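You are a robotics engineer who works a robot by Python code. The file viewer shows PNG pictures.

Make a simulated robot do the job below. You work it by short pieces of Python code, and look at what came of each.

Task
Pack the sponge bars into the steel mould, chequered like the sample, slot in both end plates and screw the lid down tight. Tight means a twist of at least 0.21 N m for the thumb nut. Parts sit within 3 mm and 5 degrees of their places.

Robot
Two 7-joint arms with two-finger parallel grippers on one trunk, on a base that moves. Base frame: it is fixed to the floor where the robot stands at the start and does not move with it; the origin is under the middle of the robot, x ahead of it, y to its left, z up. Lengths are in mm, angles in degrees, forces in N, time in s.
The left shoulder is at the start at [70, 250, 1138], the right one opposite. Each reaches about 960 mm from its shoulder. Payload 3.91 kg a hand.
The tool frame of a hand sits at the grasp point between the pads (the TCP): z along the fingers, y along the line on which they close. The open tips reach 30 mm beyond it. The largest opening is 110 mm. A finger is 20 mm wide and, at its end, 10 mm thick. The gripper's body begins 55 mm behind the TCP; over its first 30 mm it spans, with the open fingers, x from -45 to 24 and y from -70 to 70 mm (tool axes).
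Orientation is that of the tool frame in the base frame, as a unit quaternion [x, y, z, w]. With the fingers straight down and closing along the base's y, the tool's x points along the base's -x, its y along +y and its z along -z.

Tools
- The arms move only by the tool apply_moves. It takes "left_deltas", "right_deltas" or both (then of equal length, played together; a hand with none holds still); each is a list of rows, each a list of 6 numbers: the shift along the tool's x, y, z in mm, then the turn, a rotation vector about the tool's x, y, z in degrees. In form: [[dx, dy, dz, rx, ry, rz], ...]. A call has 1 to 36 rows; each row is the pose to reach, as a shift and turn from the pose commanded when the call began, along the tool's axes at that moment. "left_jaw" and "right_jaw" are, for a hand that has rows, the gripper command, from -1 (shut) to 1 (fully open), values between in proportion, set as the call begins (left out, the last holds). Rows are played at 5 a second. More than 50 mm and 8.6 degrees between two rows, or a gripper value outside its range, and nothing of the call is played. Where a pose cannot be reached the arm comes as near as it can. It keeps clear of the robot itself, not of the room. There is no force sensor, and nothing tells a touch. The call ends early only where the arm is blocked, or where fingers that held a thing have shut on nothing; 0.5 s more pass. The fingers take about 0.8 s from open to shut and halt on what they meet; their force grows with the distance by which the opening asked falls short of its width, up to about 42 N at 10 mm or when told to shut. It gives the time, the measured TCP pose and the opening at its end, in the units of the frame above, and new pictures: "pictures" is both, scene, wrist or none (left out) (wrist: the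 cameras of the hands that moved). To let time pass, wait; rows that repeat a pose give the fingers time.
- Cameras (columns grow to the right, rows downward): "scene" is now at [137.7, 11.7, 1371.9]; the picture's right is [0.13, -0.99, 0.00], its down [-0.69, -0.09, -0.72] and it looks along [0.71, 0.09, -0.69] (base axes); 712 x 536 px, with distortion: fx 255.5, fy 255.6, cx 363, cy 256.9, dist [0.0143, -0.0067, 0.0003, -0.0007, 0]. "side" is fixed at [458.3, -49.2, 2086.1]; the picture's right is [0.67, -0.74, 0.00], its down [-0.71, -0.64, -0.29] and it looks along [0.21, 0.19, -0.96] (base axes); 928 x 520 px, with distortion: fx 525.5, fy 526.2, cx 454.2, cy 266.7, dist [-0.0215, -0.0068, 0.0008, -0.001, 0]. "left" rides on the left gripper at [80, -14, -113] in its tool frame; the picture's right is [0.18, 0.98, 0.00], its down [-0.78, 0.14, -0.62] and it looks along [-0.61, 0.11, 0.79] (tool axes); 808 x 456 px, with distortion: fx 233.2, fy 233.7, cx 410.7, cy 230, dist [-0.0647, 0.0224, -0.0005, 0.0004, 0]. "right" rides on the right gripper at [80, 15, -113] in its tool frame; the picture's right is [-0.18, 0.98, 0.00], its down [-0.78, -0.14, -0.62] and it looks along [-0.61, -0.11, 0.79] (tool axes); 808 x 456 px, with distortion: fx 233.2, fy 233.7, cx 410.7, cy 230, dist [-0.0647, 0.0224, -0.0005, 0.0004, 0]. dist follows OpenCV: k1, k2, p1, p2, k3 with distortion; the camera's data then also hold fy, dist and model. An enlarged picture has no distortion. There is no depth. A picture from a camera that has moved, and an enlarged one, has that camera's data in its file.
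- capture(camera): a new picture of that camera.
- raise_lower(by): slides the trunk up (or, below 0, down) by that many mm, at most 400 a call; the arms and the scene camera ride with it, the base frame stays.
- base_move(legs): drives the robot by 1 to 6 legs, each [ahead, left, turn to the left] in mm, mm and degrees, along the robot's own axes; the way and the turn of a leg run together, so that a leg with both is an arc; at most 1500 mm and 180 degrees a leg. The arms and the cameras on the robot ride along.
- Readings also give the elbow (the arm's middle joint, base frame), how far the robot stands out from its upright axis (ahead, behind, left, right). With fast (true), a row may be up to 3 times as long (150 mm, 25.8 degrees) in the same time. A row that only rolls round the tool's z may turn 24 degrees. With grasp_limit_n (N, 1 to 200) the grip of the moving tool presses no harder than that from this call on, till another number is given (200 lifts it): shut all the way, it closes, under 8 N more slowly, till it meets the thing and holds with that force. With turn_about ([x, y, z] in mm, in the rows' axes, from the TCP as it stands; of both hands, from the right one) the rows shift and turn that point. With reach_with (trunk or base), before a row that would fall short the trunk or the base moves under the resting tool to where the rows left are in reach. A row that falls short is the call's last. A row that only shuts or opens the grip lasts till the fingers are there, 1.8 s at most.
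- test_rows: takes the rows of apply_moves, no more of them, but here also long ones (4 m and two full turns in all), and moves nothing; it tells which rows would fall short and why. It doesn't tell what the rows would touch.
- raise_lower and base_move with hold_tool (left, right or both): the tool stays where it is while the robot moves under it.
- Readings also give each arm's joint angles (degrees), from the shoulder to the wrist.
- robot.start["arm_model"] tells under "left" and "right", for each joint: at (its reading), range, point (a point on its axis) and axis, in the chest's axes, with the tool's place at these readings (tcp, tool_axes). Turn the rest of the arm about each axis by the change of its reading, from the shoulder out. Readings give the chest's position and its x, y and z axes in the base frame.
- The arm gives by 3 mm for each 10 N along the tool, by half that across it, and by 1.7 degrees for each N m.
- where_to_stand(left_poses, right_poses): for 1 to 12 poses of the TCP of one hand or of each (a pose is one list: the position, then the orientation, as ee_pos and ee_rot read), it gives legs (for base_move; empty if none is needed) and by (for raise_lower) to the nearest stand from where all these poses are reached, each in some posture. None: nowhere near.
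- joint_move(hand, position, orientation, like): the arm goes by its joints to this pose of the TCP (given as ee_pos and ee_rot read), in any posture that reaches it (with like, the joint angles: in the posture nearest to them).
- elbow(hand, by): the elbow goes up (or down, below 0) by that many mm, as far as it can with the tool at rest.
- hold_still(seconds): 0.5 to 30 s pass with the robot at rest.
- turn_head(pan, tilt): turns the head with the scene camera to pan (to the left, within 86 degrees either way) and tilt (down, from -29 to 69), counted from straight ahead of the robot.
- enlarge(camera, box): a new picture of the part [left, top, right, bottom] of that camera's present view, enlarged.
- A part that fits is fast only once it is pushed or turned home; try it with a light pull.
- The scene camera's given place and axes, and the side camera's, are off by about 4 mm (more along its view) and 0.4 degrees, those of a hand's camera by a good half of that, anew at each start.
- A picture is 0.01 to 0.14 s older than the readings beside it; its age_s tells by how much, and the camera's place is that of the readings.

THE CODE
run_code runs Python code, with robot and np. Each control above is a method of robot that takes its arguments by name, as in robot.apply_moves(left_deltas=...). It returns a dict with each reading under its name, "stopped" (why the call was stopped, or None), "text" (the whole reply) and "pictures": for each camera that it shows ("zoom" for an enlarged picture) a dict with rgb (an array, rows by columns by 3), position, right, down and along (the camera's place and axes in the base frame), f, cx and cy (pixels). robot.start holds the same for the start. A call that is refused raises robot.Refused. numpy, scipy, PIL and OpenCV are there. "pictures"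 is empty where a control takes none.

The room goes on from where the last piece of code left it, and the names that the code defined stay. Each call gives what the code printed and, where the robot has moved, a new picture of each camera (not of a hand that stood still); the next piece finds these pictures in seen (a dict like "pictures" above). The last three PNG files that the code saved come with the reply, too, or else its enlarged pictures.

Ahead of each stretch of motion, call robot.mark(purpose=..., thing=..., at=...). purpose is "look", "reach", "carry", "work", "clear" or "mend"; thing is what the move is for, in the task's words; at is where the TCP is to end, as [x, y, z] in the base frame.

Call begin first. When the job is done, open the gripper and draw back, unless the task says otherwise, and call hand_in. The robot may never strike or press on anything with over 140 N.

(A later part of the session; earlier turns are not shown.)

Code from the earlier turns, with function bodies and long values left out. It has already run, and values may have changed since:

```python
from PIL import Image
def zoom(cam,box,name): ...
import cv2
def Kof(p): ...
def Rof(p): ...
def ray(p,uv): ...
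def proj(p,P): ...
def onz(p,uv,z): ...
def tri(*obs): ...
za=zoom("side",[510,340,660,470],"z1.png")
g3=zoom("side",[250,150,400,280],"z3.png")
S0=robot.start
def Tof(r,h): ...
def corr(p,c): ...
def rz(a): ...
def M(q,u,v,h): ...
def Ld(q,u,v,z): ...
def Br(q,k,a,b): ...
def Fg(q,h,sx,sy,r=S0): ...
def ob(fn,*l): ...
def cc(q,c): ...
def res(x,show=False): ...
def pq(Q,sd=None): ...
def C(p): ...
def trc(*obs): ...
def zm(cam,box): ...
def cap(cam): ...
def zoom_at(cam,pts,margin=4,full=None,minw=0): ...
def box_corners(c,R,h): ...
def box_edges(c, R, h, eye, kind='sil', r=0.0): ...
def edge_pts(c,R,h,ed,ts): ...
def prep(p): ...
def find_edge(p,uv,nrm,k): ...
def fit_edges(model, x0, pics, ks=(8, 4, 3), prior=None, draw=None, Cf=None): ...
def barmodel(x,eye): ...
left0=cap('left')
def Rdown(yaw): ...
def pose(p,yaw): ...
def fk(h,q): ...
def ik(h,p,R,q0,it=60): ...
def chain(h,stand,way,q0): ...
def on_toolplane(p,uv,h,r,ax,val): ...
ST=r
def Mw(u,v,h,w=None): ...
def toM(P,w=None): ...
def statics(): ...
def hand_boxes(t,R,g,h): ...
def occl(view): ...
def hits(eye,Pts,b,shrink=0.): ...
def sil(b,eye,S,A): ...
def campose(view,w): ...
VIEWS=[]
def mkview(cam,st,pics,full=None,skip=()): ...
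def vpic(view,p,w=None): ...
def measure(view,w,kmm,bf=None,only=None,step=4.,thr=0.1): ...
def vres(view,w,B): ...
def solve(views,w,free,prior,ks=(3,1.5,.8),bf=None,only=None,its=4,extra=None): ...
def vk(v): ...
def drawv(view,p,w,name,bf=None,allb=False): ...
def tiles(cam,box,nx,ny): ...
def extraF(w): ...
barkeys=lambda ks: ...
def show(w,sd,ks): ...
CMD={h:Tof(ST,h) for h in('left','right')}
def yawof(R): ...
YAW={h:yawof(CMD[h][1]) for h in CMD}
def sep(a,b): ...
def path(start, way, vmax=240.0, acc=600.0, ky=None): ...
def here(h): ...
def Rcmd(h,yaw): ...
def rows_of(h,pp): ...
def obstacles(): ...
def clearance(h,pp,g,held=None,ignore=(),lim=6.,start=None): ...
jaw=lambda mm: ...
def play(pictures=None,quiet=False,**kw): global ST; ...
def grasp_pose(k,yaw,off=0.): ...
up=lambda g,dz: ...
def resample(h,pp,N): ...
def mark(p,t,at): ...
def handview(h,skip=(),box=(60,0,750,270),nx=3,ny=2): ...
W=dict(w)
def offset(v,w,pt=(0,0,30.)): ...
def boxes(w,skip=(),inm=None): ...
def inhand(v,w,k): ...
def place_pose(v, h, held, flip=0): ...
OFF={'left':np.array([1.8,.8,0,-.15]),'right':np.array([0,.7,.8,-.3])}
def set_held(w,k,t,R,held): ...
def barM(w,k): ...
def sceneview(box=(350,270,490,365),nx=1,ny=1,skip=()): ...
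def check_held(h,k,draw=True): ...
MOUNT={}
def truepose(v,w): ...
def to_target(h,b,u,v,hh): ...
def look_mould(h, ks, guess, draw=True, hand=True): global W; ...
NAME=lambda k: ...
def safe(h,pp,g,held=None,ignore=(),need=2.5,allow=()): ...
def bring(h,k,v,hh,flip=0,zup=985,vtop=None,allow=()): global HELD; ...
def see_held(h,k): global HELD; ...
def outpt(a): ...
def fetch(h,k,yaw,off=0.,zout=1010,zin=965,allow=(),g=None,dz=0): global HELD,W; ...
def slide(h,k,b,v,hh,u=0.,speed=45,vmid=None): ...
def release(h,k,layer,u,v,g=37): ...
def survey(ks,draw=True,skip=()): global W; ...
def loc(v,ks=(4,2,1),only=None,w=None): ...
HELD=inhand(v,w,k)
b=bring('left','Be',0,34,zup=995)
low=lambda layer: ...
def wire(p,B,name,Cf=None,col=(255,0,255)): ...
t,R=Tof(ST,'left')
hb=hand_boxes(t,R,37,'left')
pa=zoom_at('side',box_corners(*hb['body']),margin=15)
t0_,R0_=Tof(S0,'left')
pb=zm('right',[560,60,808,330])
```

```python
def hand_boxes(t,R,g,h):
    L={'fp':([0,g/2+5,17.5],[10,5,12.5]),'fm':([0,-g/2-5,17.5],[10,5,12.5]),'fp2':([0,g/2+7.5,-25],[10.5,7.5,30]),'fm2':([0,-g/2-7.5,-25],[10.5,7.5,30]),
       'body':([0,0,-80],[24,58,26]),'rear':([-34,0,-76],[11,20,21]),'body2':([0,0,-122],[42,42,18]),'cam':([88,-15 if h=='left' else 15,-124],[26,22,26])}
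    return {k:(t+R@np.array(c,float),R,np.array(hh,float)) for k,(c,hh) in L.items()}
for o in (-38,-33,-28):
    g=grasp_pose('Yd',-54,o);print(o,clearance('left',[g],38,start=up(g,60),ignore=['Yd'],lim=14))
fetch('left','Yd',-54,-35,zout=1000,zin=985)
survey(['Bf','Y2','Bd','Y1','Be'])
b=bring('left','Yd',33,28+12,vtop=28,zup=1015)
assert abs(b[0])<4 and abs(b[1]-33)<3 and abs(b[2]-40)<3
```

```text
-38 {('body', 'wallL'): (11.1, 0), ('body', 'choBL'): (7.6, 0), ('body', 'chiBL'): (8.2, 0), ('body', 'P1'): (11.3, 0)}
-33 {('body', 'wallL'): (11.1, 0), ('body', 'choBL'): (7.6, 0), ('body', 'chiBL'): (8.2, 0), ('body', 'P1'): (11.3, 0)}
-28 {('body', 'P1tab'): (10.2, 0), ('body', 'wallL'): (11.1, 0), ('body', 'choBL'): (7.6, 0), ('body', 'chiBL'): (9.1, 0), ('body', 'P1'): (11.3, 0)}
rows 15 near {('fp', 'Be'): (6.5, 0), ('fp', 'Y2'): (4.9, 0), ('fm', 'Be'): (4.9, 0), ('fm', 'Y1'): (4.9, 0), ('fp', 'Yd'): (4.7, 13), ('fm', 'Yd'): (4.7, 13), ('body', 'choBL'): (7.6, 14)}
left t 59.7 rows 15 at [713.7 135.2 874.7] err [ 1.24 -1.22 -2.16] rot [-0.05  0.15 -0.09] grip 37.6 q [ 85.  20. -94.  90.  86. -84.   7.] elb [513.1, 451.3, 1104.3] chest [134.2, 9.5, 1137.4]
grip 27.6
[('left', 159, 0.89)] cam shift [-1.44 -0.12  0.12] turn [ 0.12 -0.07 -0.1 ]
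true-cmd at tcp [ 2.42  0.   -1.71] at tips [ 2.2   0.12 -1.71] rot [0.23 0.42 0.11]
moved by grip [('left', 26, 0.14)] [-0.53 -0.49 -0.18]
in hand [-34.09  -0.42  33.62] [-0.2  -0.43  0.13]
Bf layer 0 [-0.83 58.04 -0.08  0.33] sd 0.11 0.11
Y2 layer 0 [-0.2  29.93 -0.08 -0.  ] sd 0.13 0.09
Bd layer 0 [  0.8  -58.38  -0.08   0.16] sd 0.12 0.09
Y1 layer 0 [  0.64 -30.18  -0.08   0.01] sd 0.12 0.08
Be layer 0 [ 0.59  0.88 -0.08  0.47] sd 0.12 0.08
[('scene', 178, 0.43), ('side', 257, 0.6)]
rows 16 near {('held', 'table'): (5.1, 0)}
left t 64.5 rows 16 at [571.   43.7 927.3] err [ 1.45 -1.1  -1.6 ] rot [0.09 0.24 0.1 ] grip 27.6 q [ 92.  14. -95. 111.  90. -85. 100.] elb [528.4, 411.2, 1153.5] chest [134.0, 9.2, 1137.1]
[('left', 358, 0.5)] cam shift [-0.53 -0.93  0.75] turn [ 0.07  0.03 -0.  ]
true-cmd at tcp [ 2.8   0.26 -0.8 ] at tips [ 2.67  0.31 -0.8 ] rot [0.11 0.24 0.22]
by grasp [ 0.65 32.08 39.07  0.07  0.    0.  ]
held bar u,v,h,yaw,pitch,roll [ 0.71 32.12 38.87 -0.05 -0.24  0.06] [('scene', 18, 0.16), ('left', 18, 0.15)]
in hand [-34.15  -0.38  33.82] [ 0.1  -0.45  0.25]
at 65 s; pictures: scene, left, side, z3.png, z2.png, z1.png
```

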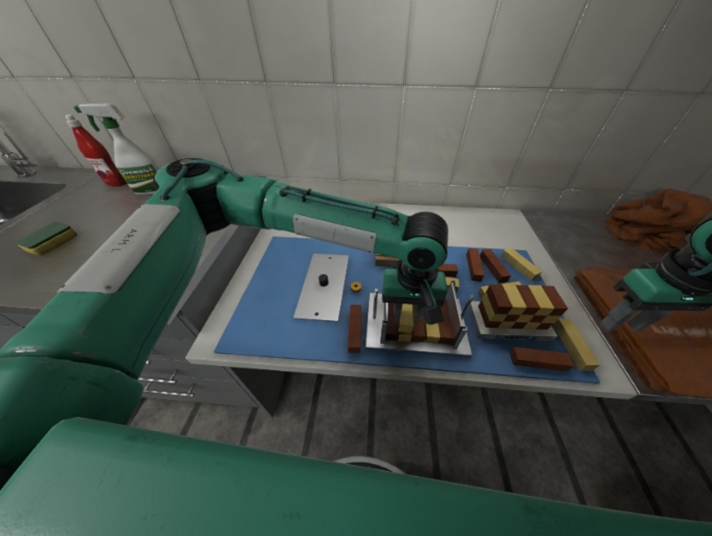

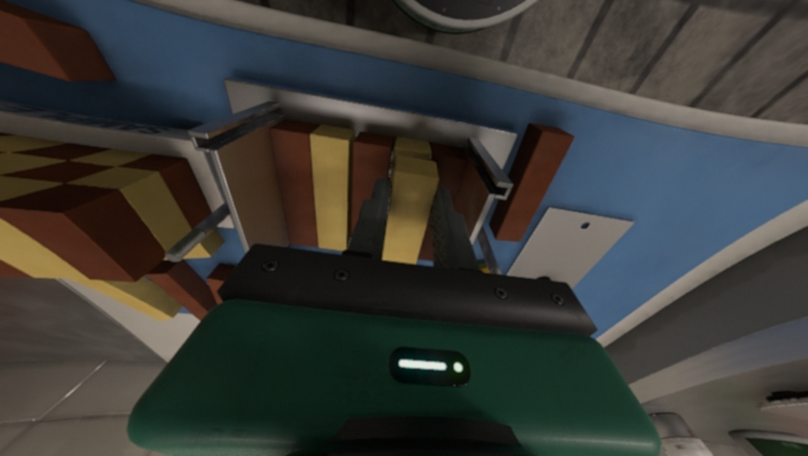

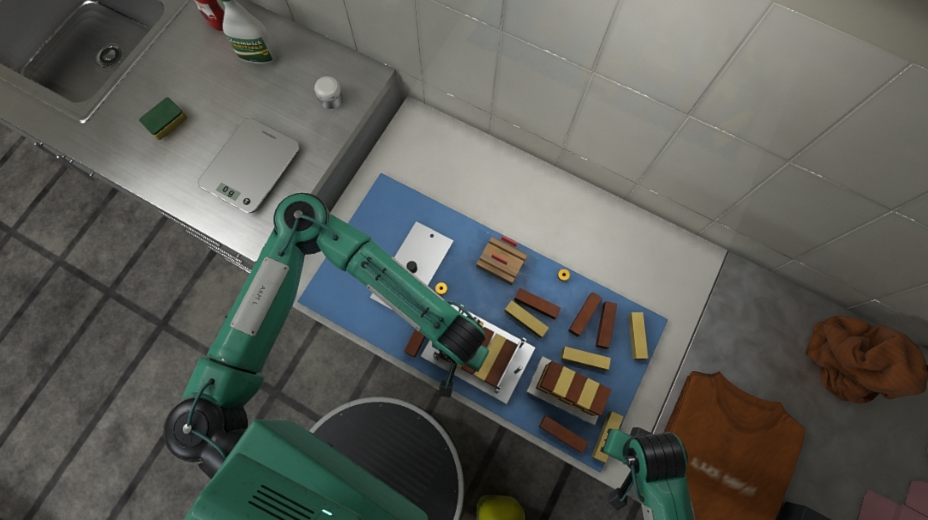

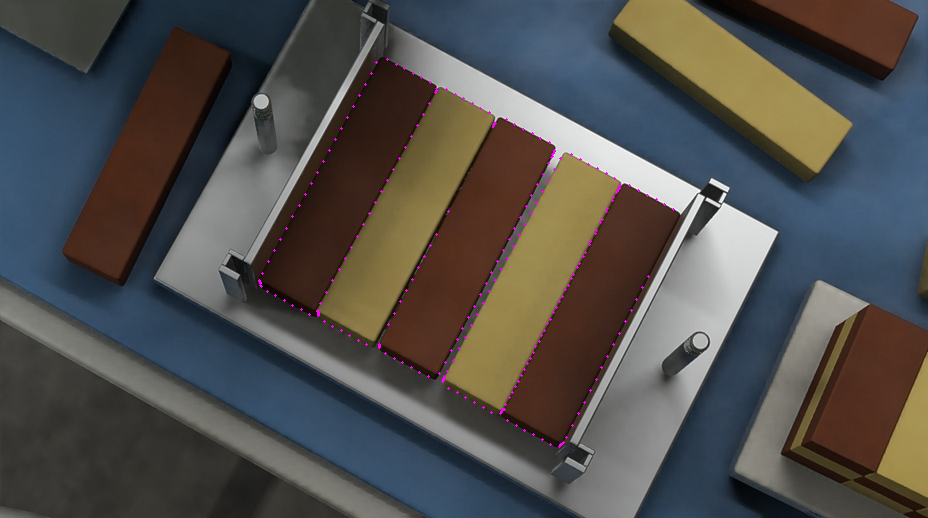

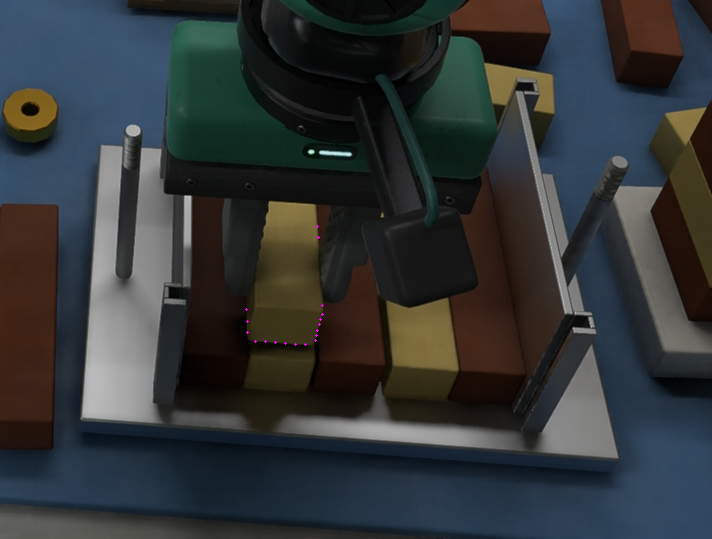

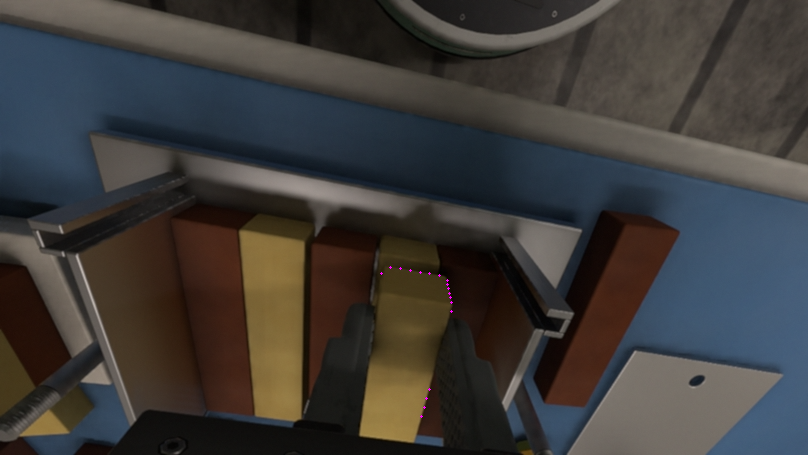

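```python
slide('left','Yd',b,36,28.3)
release('left','Yd',1,0,36)
look_mould('left',['Yd'],{},draw=False)
OFF['left']=np.array([2.3,.5,-.5,.15])
fetch('left','Bg',17,-13,zout=1005,zin=1005)
survey(['Yd'])
b=bring('left','Bg',3,28+13,zup=1025)
assert abs(b[0])<3 and abs(b[1]-3)<3 and abs(b[2]-41)<3
slide('left','Bg',b,30,low(1),vmid=6)
W['Ydx'],W['Ydy']=Mw(0,58,0)[:2]
b=see_held('left','Bg')
```

```text
[('left', 257, 0.48)] cam shift [-0.26 -1.17  1.06] turn [ 0.03 -0.13 -0.  ]
true-cmd at tcp [2.89 0.41 0.43] at tips [2.7  0.48 0.43] rot [0.14 0.36 0.2 ]
Yd layer 1 [ 0.23 36.77 27.75  0.4 ] sd 0.17 0.12
[('scene', 10, 0.49), ('left', 35, 0.58)]
rows 10 near {('fp', 'wallL'): (7.6, 0), ('fp', 'Yd'): (3.7, 0), ('fm', 'Yd'): (5.0, 0), ('fp2', 'wallL'): (2.6, 0), ('fp', 'Bg'): (4.7, 8), ('fm', 'Bg'): (4.7, 8), ('fm', 'base'): (5.6, 9), ('body', 'wallL'): (7.9, 9), ('body', 'choFL'): (7.6, 9), ('body', 'chiFL'): (7.6, 9)}
left t 68.3 rows 10 at [536.5 148.6 877. ] err [ 0.16 -0.19 -0.36] rot [-0.13  0.1  -0.2 ] grip 37.3 q [ 88.  30. -99. 123.  83. -82. 100.] elb [472.3, 513.8, 1118.6] chest [132.8, 10.9, 1137.2]
grip 27.4
[('left', 179, 0.56)] cam shift [-0.11 -0.34 -0.56] turn [ 0.05  0.05 -0.01]
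true-cmd at tcp [1.81 1.51 0.58] at tips [1.68 1.58 0.58] rot [0.14 0.23 0.39]
moved by grip [('left', 27, 0.17)] [-0.36  0.7  -0.07]
in hand [-13.16  -0.52  36.62] [ 0.2  -0.18  0.31]
Yd layer 1 [ 0.26 36.48 27.75  0.13] sd 0.14 0.08
[('scene', 44, 0.43), ('side', 40, 0.17)]
rows 11 near {('held', 'table'): (2.3, 0), ('held', 'Yd'): (5.4, 10), ('fp', 'Yd'): (5.9, 10)}
left t 72.1 rows 11 at [597.4  21.  932.4] err [ 1.13 -0.1  -0.99] rot [0.11 0.01 0.04] grip 27.4 q [ 93.  10. -95. 105.  92. -85.  98.] elb [537.0, 387.3, 1158.0] chest [133.4, 9.3, 1136.9]
[('left', 406, 0.77)] cam shift [-0.38 -0.04  1.55] turn [0.15 0.   0.03]
true-cmd at tcp [ 1.95  0.81 -0.18] at tips [ 1.91  0.87 -0.18] rot [0.11 0.07 0.25]
by grasp [-0.29  3.48 41.31  0.1   0.    0.  ]
held bar u,v,h,yaw,pitch,roll [-0.41  3.61 41.37  0.13 -0.1  -0.03] [('scene', 20, 0.16), ('left', 22, 0.14)]
in hand [-13.04  -0.39  36.55] [ 0.15 -0.14  0.28]
[('left', 392, 0.7)] cam shift [-0.6  -0.49  1.47] turn [0.08 0.04 0.08]
true-cmd at tcp [1.34 1.14 0.47] at tips [1.37 1.15 0.47] rot [ 0.02 -0.05  0.33]
by grasp [-0.46 30.37 37.32  0.08  0.    0.  ]
held bar u,v,h,yaw,pitch,roll [-0.35 30.29 37.21  0.09 -0.22 -0.09] [('scene', 20, 0.81), ('left', 21, 0.05)]
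in hand [-13.15  -0.48  36.66] [ 0.1  -0.16  0.27]
at 73 s; pictures: scene, left, side, z3.png, z2.png, z1.png
```

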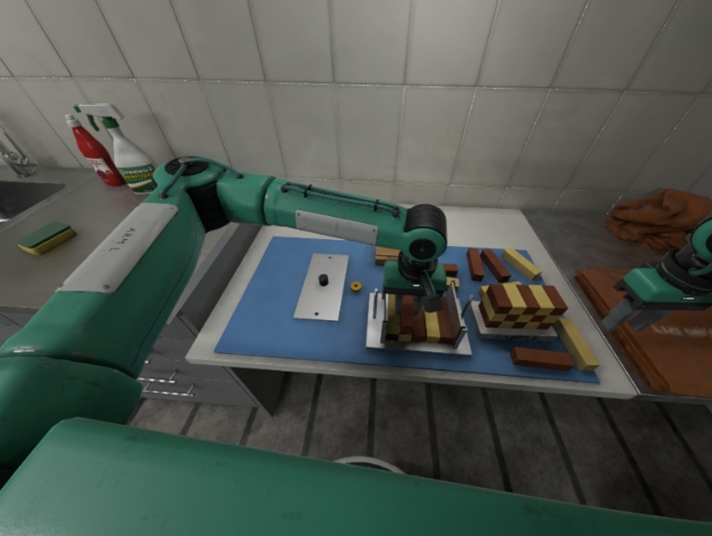

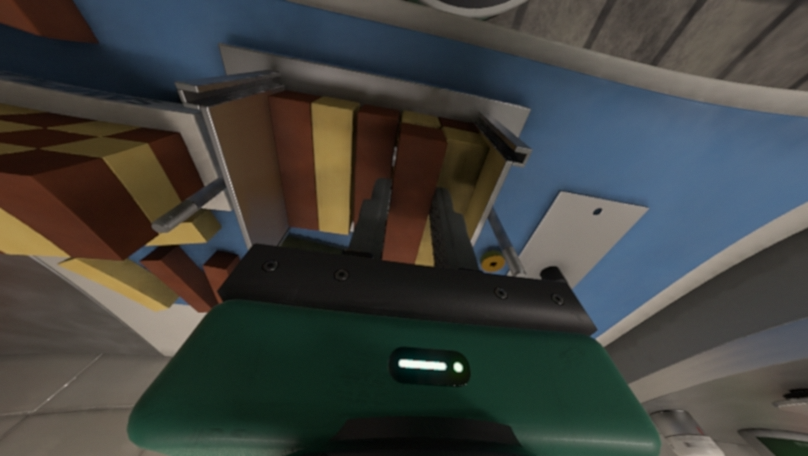

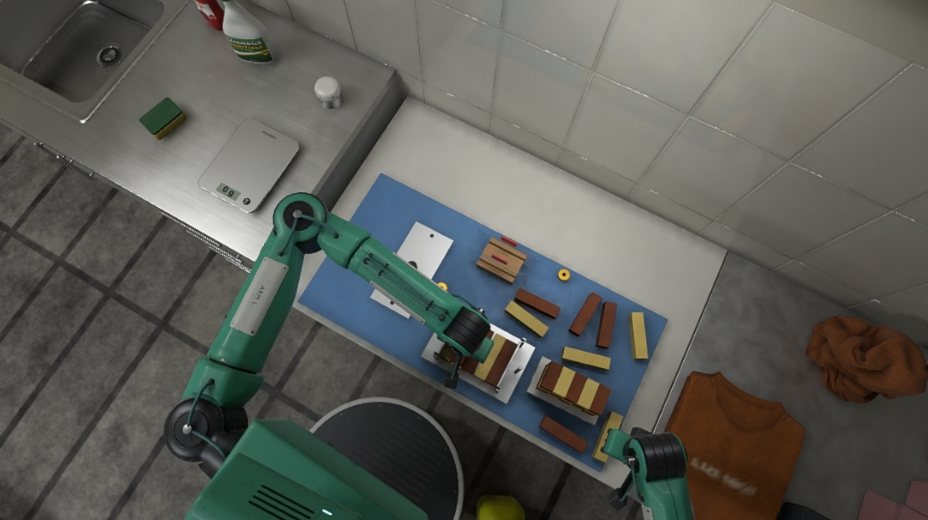

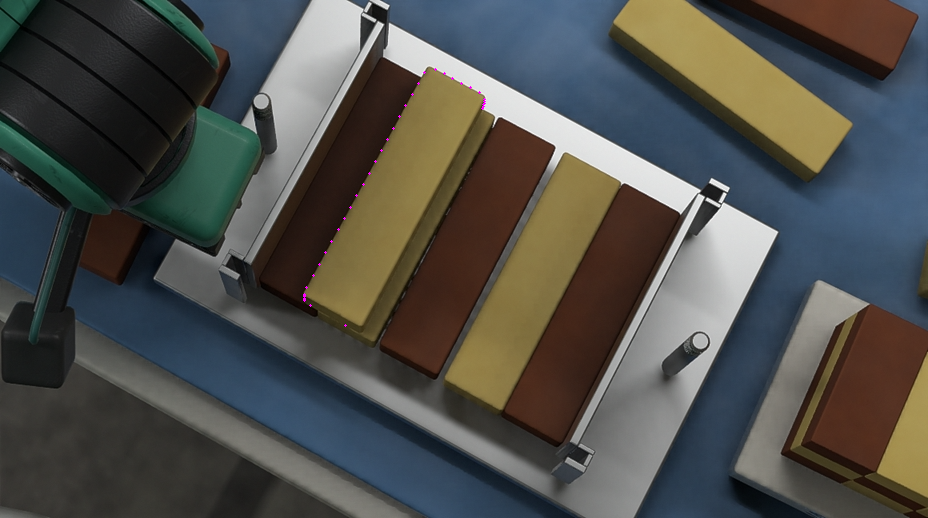

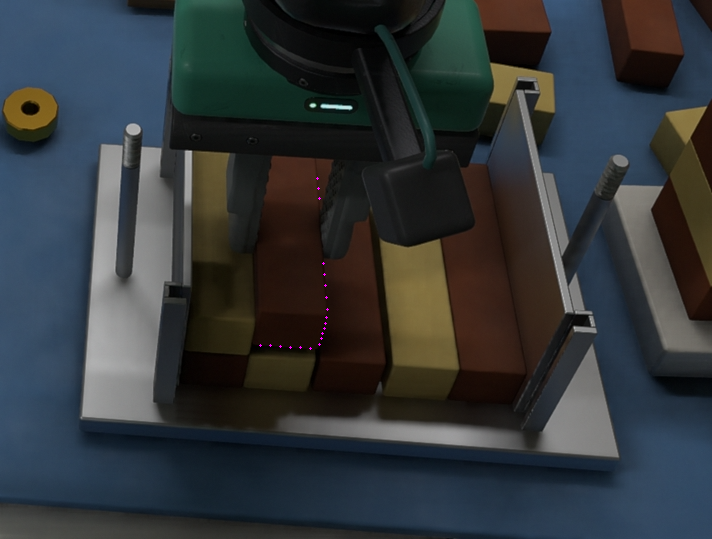

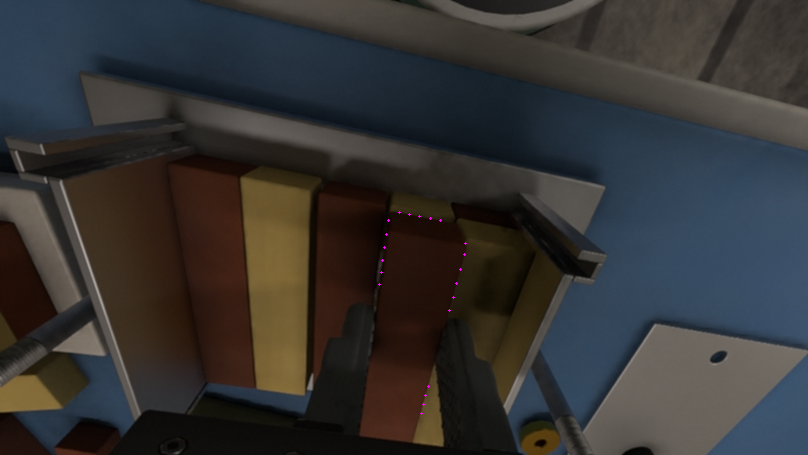

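```python
release('left','Bg',1,-.3,30.2)
v=handview('right');w=loc(v,ks=(3,1.5,.8));OFF['right']=offset(v,w)
a=here('left');park=np.array([W['lx'],W['ly'],990,W['lyaw']-90])-OFF['left']
pL=path(a,[(*outpt(a),1015,a[3],45),(*park,)]);safe('left',pL,37.5)
gR=grasp_pose('Ye',16,-22);pR=resample('right',path(here('right'),[(*(up(gR,50)-OFF['right']),30),(*(gR-OFF['right']),)]),len(pL));safe('right',pR,37.9)
mark("reach",NAME('Ye'),gR)
play(left=pL,right=pR)
def grip(h,k):
    global HELD
    play(**{h:[here(h)],h+'_jaw':-1},grasp_limit_n=8,quiet=True)
    print('grip',ST[h+'_grip_width']);assert 26<ST[h+'_grip_width']<29.5
    v=handview(h,box=(120,0,700,270),nx=2,ny=2);w=loc(v,ks=(3,1.5,.8),only=[x for x in boxes(W) if x!=k]);offset(v,w)
    w,sd,info=solve([v],w,barkeys([k]),{k+s:(W[k+s],2) for s in 'xya'},ks=(3,1.5,.8),only=[k]);print('moved by grip',info,np.array([w[k+s]-W[k+s] for s in 'xya']))
    HELD=inhand(v,w,k)
grip('right','Ye')
survey(['Yd','Bg','Be'])
```

```text
[('right', 301, 0.36)] cam shift [-1.09  1.22  0.28] turn [-0.02  0.03  0.01]
true-cmd at tcp [1.88 0.29 0.17] at tips [1.75 0.21 0.17] rot [-0.15  0.24  0.1 ]
rows 15 near {('fp', 'Yd'): (5.2, 0), ('fp', 'Bg'): (5.2, 0), ('fm', 'Bg'): (5.5, 0)}
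rows 15 near {('fp', 'Bh'): (7.6, 11), ('fp', 'Ye'): (5.0, 11), ('fm', 'Ye'): (5.0, 11)}
left t 77.1 rows 15 at [656.5 279.2 988.9] err [ 0.53 -0.1  -1.6 ] rot [ 0.09 -0.07  0.07] grip 37.3 q [ 94.  41. -88. 105.  94. -93. -22.] elb [416.7, 567.1, 1156.2] chest [133.3, 11.1, 1136.1]
right t 77.1 rows 15 at [ 643.9 -329.9  876.1] err [ 2.42 -0.68 -0.59] rot [-0.15  0.21  0.24] grip 37.9 q [  79.   81.  -89.  120.  -97.   82. -147.] elb [388.1, -590.9, 1123.3] chest [133.3, 11.1, 1136.1]
grip 27.3
[('right', 64, 0.06)] cam shift [0.36 0.47 0.79] turn [ 0.02 -0.01  0.01]
true-cmd at tcp [1.74 0.52 0.52] at tips [1.5  0.52 0.52] rot [ 0.01  0.46 -0.13]
moved by grip [('right', 31, 0.13)] [-0.23  0.48  0.05]
in hand [-22.11   0.23  35.76] [ 0.14 -0.43 -0.28]
Yd layer 1 [-0.31 58.47 27.75  0.01] sd 0.12 0.09
Bg layer 1 [ 0.38 30.72 27.75 -0.2 ] sd 0.12 0.1
Be layer 0 [ 0.58  0.87 -0.08  0.49] sd 0.12 0.08
[('scene', 104, 0.51), ('side', 137, 0.47)]
at 78 s; pictures: scene, right, left, side, z3.png
```

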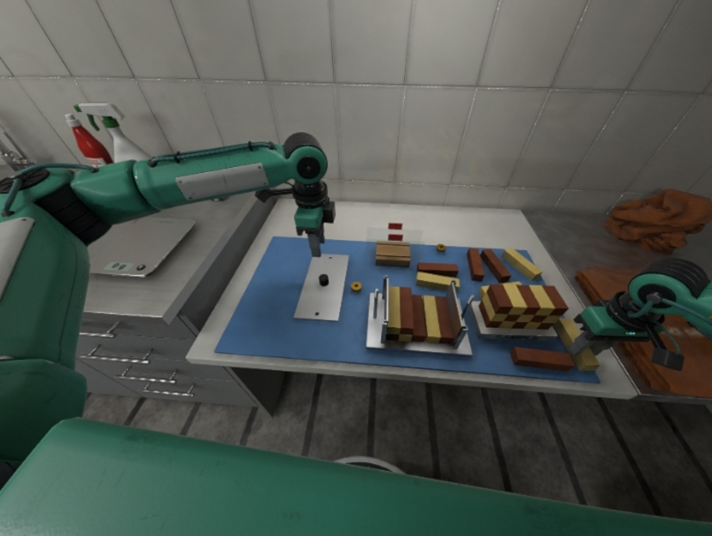

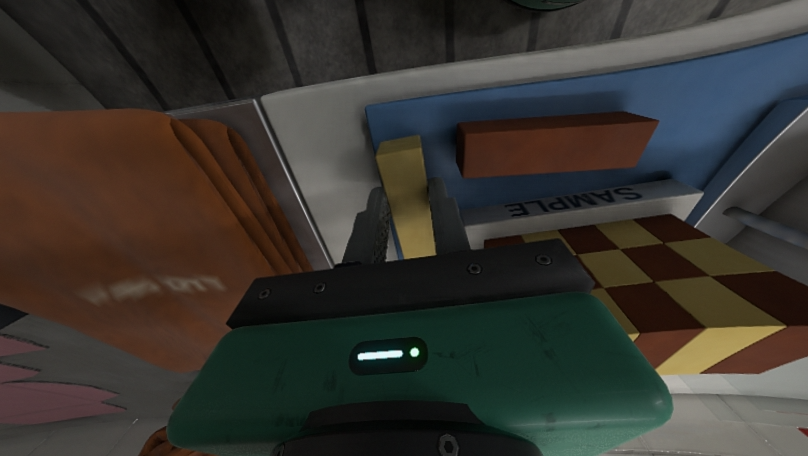

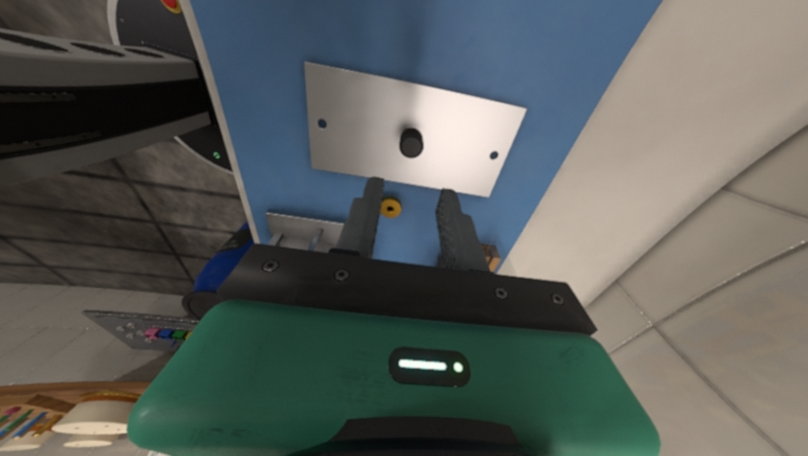

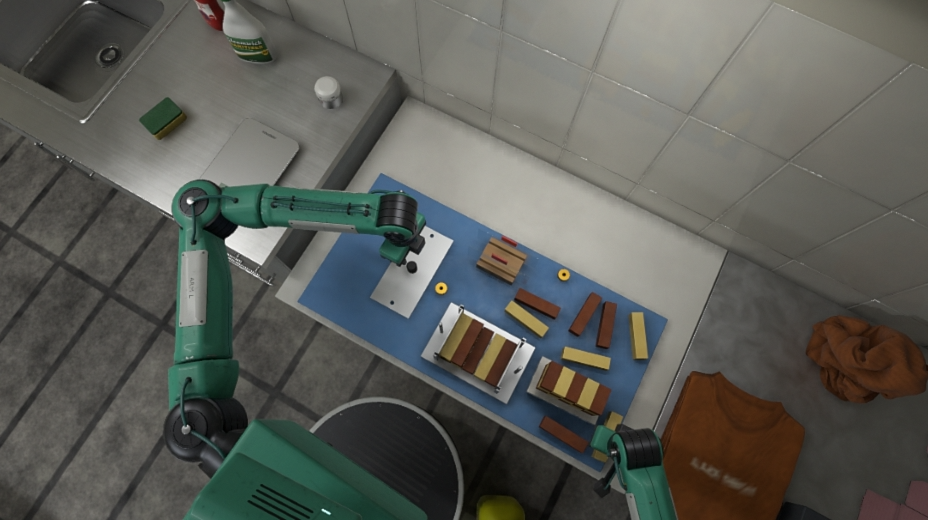

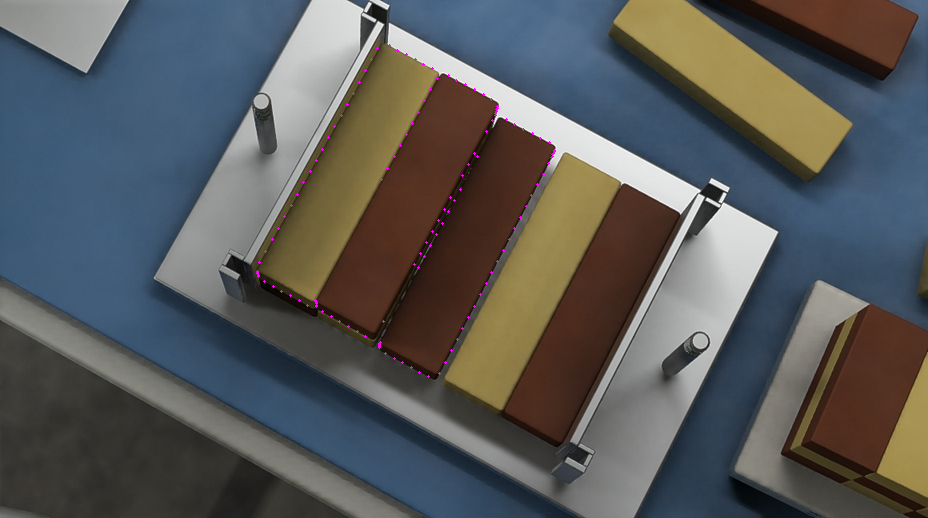

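```python
OFF['right']=np.array([1.7,.4,.3,0])
b=bring('right','Ye',-33,28+12,vtop=-28,zup=1030)
assert abs(b[0])<4 and abs(b[1]+33)<3.5 and abs(b[2]-40)<3
slide('right','Ye',b,-36,28.3)
release('right','Ye',1,0,-36)
look_mould('right',['Ye'],{},draw=True)
for k,y in (('Bh',-80),('Yc',-62),('Bb',9),('Bc',27),('Ya',-86),('Ba',-75)):
  for o in (-30,-15,0,15,30):
    g=grasp_pose(k,y,o);print(k,o,clearance('right',[g],38,start=up(g,60),ignore=[k],lim=12))
```

```text
rows 15 near {('held', 'table'): (3.2, 0)}
right t 81.7 rows 15 at [599.4 -17.6 932.7] err [ 2.86 -1.15  1.96] rot [-0.03  0.23  0.14] grip 27.3 q [ 87.  37. -89. 122. -92.  91. -98.] elb [607.7, -388.3, 1118.6] chest [133.5, 12.3, 1136.6]
[('right', 416, 0.45)] cam shift [-0.35 -0.02  0.83] turn [-0.07 -0.03  0.02]
true-cmd at tcp [1.71 0.18 0.9 ] at tips [1.5  0.18 0.9 ] rot [-0.    0.39  0.19]
by grasp [ -0.28 -33.09  40.45   0.19   0.     0.  ]
held bar u,v,h,yaw,pitch,roll [ -0.19 -33.21  40.31   0.05  -0.08  -0.1 ] [('scene', 12, 0.2), ('right', 29, 0.21)]
in hand [-22.2    0.11  35.91] [ 0.18 -0.45 -0.14]
[('right', 210, 0.54)] cam shift [-0.74  0.05  0.21] turn [ 0.08 -0.09  0.09]
true-cmd at tcp [1.95 0.61 1.23] at tips [1.69 0.59 1.23] rot [-0.04  0.49 -0.27]
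Ye layer 1 [  0.13 -35.8   27.75  -0.11] sd 0.18 0.13
[('scene', 8, 1.07), ('right', 40, 0.69)]
Bh -30 {('body', 'sample'): (0.1, 0)}
Bh -15 {('body', 'sample'): (1.6, 0)}
Bh 0 {('body', 'sample'): (3.1, 0)}
Bh 15 {('body', 'sample'): (4.6, 0)}
Bh 30 {('body', 'sample'): (6.1, 0)}
Yc -30 {('fm', 'plinth'): (3.4, 0), ('body', 'sample'): (-4.4, 0)}
Yc -15 {('fm', 'plinth'): (6.4, 0), ('body', 'sample'): (-4.4, 0)}
Yc 0 {('fp', 'Bc'): (10.1, 0), ('fm', 'plinth'): (9.4, 0), ('body', 'sample'): (-4.4, 0)}
Yc 15 {('fp', 'Bc'): (7.0, 0), ('body', 'sample'): (-2.9, 0)}
Yc 30 {('fp', 'Bc'): (6.9, 0), ('body', 'sample'): (0.1, 0)}
Bb -30 {}
Bb -15 {}
Bb 0 {('fm', 'Bc'): (9.6, 0)}
Bb 15 {('fm', 'Bc'): (4.8, 0)}
Bb 30 {('fm', 'Bc'): (-0.1, 0)}
Bc -30 {}
Bc -15 {}
Bc 0 {('fp', 'Bb'): (10.9, 0)}
Bc 15 {('fp', 'Bb'): (6.0, 0)}
Bc 30 {('fp', 'Bb'): (1.2, 0)}
Ya -30 {('fp', 'Ba'): (-2.9, 0), ('body', 'P1'): (11.3, 0)}
Ya -15 {('fp', 'Ba'): (-0.2, 0), ('body', 'wallR'): (9.0, 0), ('body', 'choBR'): (9.5, 0), ('body', 'P1'): (11.3, 0)}
Ya 0 {('fp', 'Ba'): (2.5, 0), ('body', 'wallR'): (7.9, 0), ('body', 'choBR'): (7.6, 0), ('body', 'chiBR'): (7.6, 0)}
Ya 15 {('fp', 'Ba'): (5.3, 0), ('body', 'wallR'): (7.9, 0), ('body', 'choBR'): (7.6, 0), ('body', 'chiBR'): (7.6, 0)}
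Ya 30 {('fp', 'Ba'): (8.0, 0), ('body', 'wallR'): (7.9, 0), ('body', 'choBR'): (7.6, 0), ('body', 'chiBR'): (7.6, 0)}
Ba -30 {('fp', 'P1'): (4.3, 0), ('fp2', 'P1'): (3.7, 0), ('fm', 'Ya'): (-2.4, 0), ('body', 'P1'): (11.3, 0)}
Ba -15 {('fm', 'Ya'): (0.3, 0), ('body', 'P1'): (11.3, 0)}
Ba 0 {('fm', 'Ya'): (3.1, 0)}
Ba 15 {('fm', 'Ya'): (5.8, 0)}
Ba 30 {('fm', 'Ya'): (8.6, 0)}
at 83 s; pictures: scene, right, side, z2.png, z1.png
```

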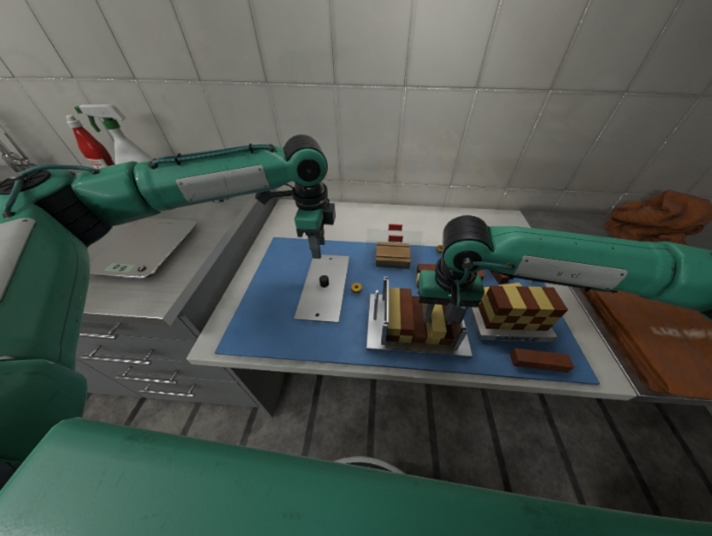

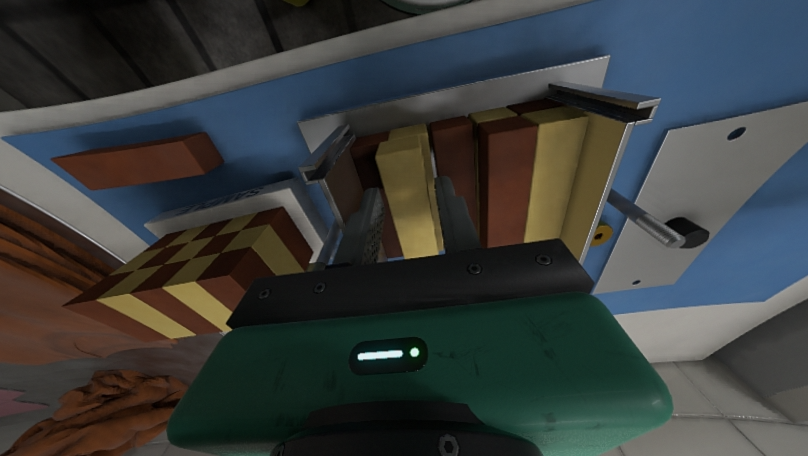

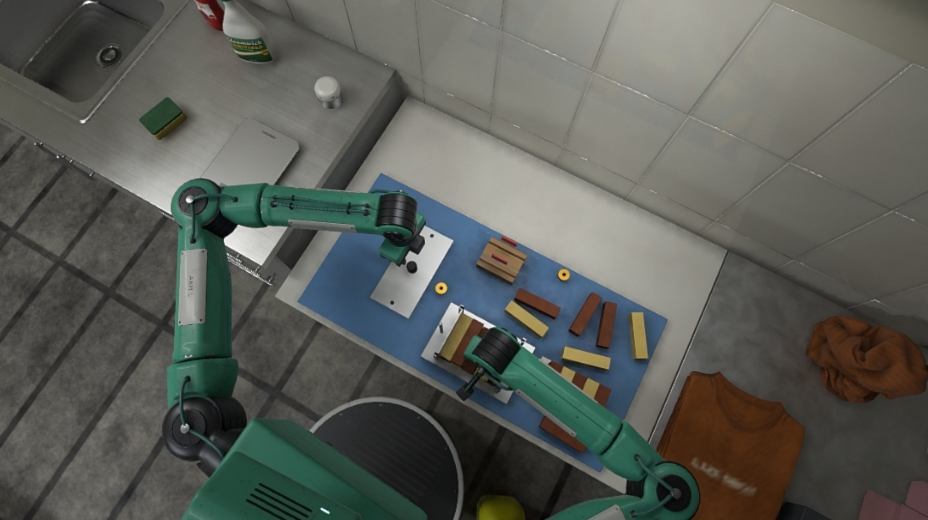

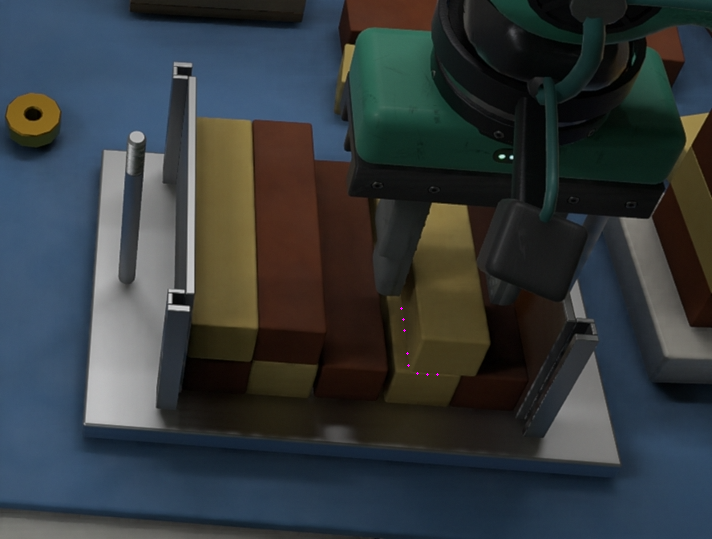

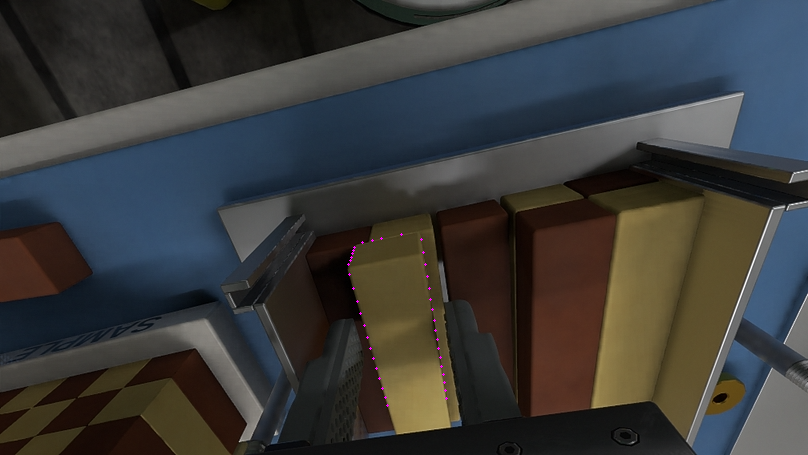

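```python
_st0=statics
def statics():
    O=_st0()
    if FITS: O.pop('sample');return O
    if 'sx' in W: O['sample']=sbox(W)['sample'][:3]
    return O
def sbox(w):
    B=boxes(w);B['sample']=(np.array([w['sx'],w['sy'],w['sz']-42]),rz(w['sa']),np.array([w['su'],w['sv'],42.]),.5);return B
FITS=True
w=dict(W);c=Mw(20.6,-222.7,0);w.update(sx=c[0],sy=c[1],sz=934.2,sa=W['myaw']+2.9,su=30.,sv=70.)
vv=[VIEWS[i] for i in (0,4,6,8)]
w,sd,info=solve(vv,w,['sx','sy','sz','sa','su','sv'],{},ks=(3,1.5,.8),bf=sbox,only=['sample']);show(w,sd,['sx','sy','sz','sa','su','sv']);print(info,toM([w['sx'],w['sy'],w['sz']]))
drawv(vv[0],za,w,'z1.png',bf=sbox)
FITS=False;W=w
# rail of the waiting left hand, seen from the head
t,R=CMD['left'][0]+OFF['left'][:3],Rdown(YAW['left']);hb=hand_boxes(t,R,37.3,'left')
pa=zoom_at('scene',box_corners(*hb['body']),margin=15);wire(pa,[hb['body'],hb['rear']],'z2.png')
for uv in ((254,243),(570,281)):
    p=dict(left0);m,Rm=MOUNT['left'];p['position']=m;p['right'],p['down'],p['along']=Rm;o,d=ray(p,uv);print([o+d*(z-o[2])/d[2] for z in (-55,-57)])
for k,y in (('Bh',-80),('Yc',-62)):
  for o in (20,30,35,40):
    g=grasp_pose(k,y,o);print(k,o,clearance('right',[g],38,start=up(g,60),ignore=[k],lim=12))
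```

```text
sx=684.17±0.06, sy=-191.27±0.05, sz=934.79±0.09, sa=15.93±0.06, su=29.83±0.05, sv=69.70±0.07
[('side', 106, 0.18), ('scene', 101, 0.47), ('right', 86, 0.18), ('right', 55, 0.2)] [  21.41 -223.37   93.51]
[array([ 23.52, -54.84, -55.  ]), array([ 25.58, -53.34, -57.  ])]
[array([ 24.08,  54.59, -55.  ]), array([ 26.13,  52.01, -57.  ])]
Bh 20 {('body', 'sample'): (6.4, 0)}
Bh 30 {('body', 'sample'): (7.4, 0)}
Bh 35 {('body', 'sample'): (7.8, 0)}
Bh 40 {('body', 'sample'): (8.3, 0)}
Yc 20 {('fp', 'Bc'): (7.0, 0), ('body', 'sample'): (-1.9, 0)}
Yc 30 {('fp', 'Bc'): (6.9, 0), ('body', 'sample'): (0.1, 0)}
Yc 35 {('fp', 'Bc'): (6.9, 0), ('body', 'sample'): (1.2, 0)}
Yc 40 {('fp', 'Bc'): (6.9, 0), ('body', 'sample'): (2.2, 0)}
at 83 s; pictures: z1.png, z2.png
```

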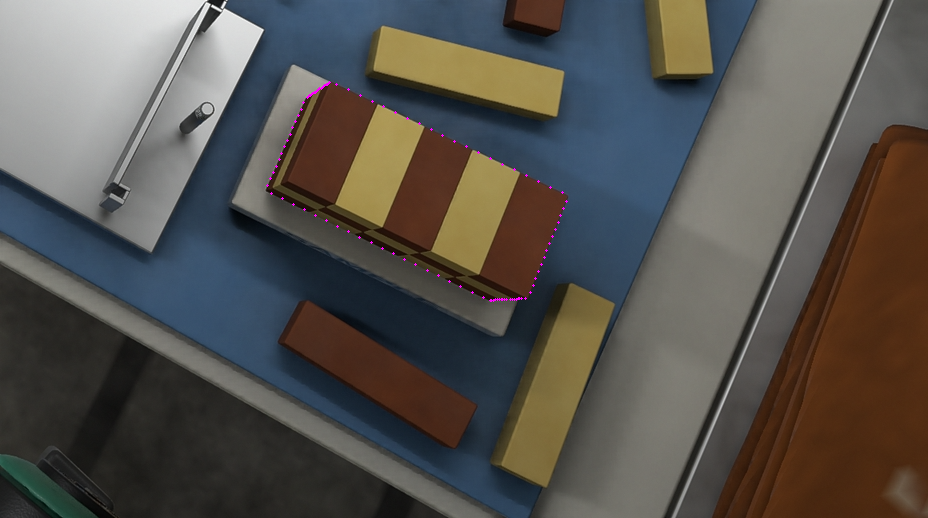

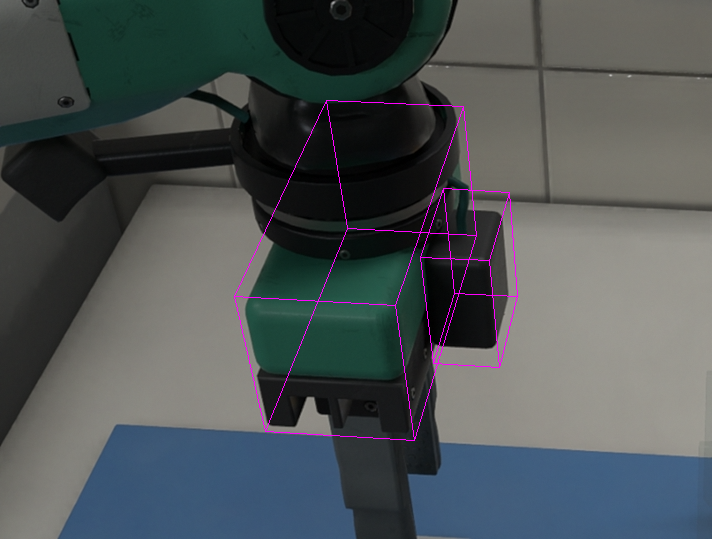

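```python
_hb=hand_boxes
def hand_boxes(t,R,g,h):
    B=_hb(t,R,g,h);B['body']=(t+R@np.array([0,0,-80.5]),R,np.array([24,55.5,25.5]));return B
OFF['right']=np.array([1.8,.4,.6,0])
fetch('right','Bh',-80,20,zout=1015,zin=1000)
survey(['Ye','Bg'])
vm=(barM(W,'Ye')[1]+barM(W,'Bg')[1])/2
b=bring('right','Bh',vm,28+13,zup=1030)
assert abs(b[0])<3 and abs(b[1]-vm)<3 and abs(b[2]-41)<3
slide('right','Bh',b,-30,low(1),vmid=vm-3)
W['Yex'],W['Yey']=Mw(0,-58,0)[:2]
b=see_held('right','Bh')
```

```text
rows 18 near {('fp', 'Ye'): (4.4, 0), ('fm', 'Ye'): (3.7, 0), ('fm2', 'wallR'): (3.6, 0), ('fp', 'Bh'): (4.3, 17), ('fm', 'Bh'): (4.3, 17)}
right t 86.8 rows 18 at [ 606.1 -264.8  875. ] err [ 2.9   0.19 -1.26] rot [-0.23 -0.1   0.11] grip 36.4 q [ 82.  76. -94. 129. -99.  82. -38.] elb [414.6, -582.4, 1120.8] chest [133.3, 12.2, 1136.9]
grip 27.4
numpy/_core/fromnumeric.py:3860: RuntimeWarning: Mean of empty slice.
  return _methods._mean(a, axis=axis, dtype=dtype,
numpy/_core/_methods.py:144: RuntimeWarning: invalid value encountered in scalar divide
  ret = ret.dtype.type(ret / rcount)
[('right', 0, None)] cam shift [0. 0. 0.] turn [0. 0. 0.]
true-cmd at tcp [ 3.44 -1.05 -0.86] at tips [ 3.29 -1.03 -0.86] rot [ 0.04  0.28 -0.06]
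moved by grip [('right', 26, 0.37)] [ 1.79 -2.62  0.48]
in hand [18.77  0.08 34.15] [-0.26 -0.09 -0.53]
Ye layer 1 [  0.65 -35.91  27.75  -0.07] sd 0.15 0.06
Bg layer 1 [ 0.36 30.65 27.75 -0.2 ] sd 0.11 0.09
[('scene', 95, 0.3), ('side', 103, 0.48)]
rows 19 near {('held', 'table'): (5.1, 0), ('held', 'Bg'): (5.1, 17), ('held', 'Ye'): (5.3, 18), ('fp', 'Bg'): (3.5, 18), ('fm', 'Ye'): (3.5, 18)}
right t 92.7 rows 19 at [631.5  22.  930.4] err [ 2.2  -0.36  0.57] rot [-0.37  0.19  0.26] grip 27.4 q [  88.   31.  -90.  113.  -92.   90. -101.] elb [620.6, -345.6, 1122.2] chest [134.1, 10.8, 1137.1]
[('right', 467, 0.66)] cam shift [-0.53  0.01 -0.67] turn [-0.01 -0.01  0.01]
true-cmd at tcp [2.12 0.95 0.72] at tips [2.01 0.8  0.72] rot [-0.29  0.22  0.18]
by grasp [ 0.27 -2.37 41.21  0.18  0.    0.  ]
held bar u,v,h,yaw,pitch,roll [ 0.89 -2.46 40.49  0.06  0.09 -0.1 ] [('scene', 20, 0.75), ('right', 42, 0.4)]
in hand [18.15 -0.02 34.87] [-0.14 -0.19 -0.41]
[('right', 415, 1.06)] cam shift [0.89 0.7  1.41] turn [ 0.05 -0.11  0.08]
true-cmd at tcp [1.6  0.98 0.13] at tips [1.51 0.85 0.13] rot [-0.24  0.17  0.27]
by grasp [ -0.47 -29.84  37.72   0.09   0.     0.  ]
held bar u,v,h,yaw,pitch,roll [ -0.34 -29.76  37.64  -0.1    0.12  -0.19] [('scene', 32, 0.33), ('right', 46, 0.46)]
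in hand [18.02  0.06 34.95] [-0.   -0.1  -0.22]
at 94 s; pictures: scene, right, side, z3.png, z2.png, z1.png
```

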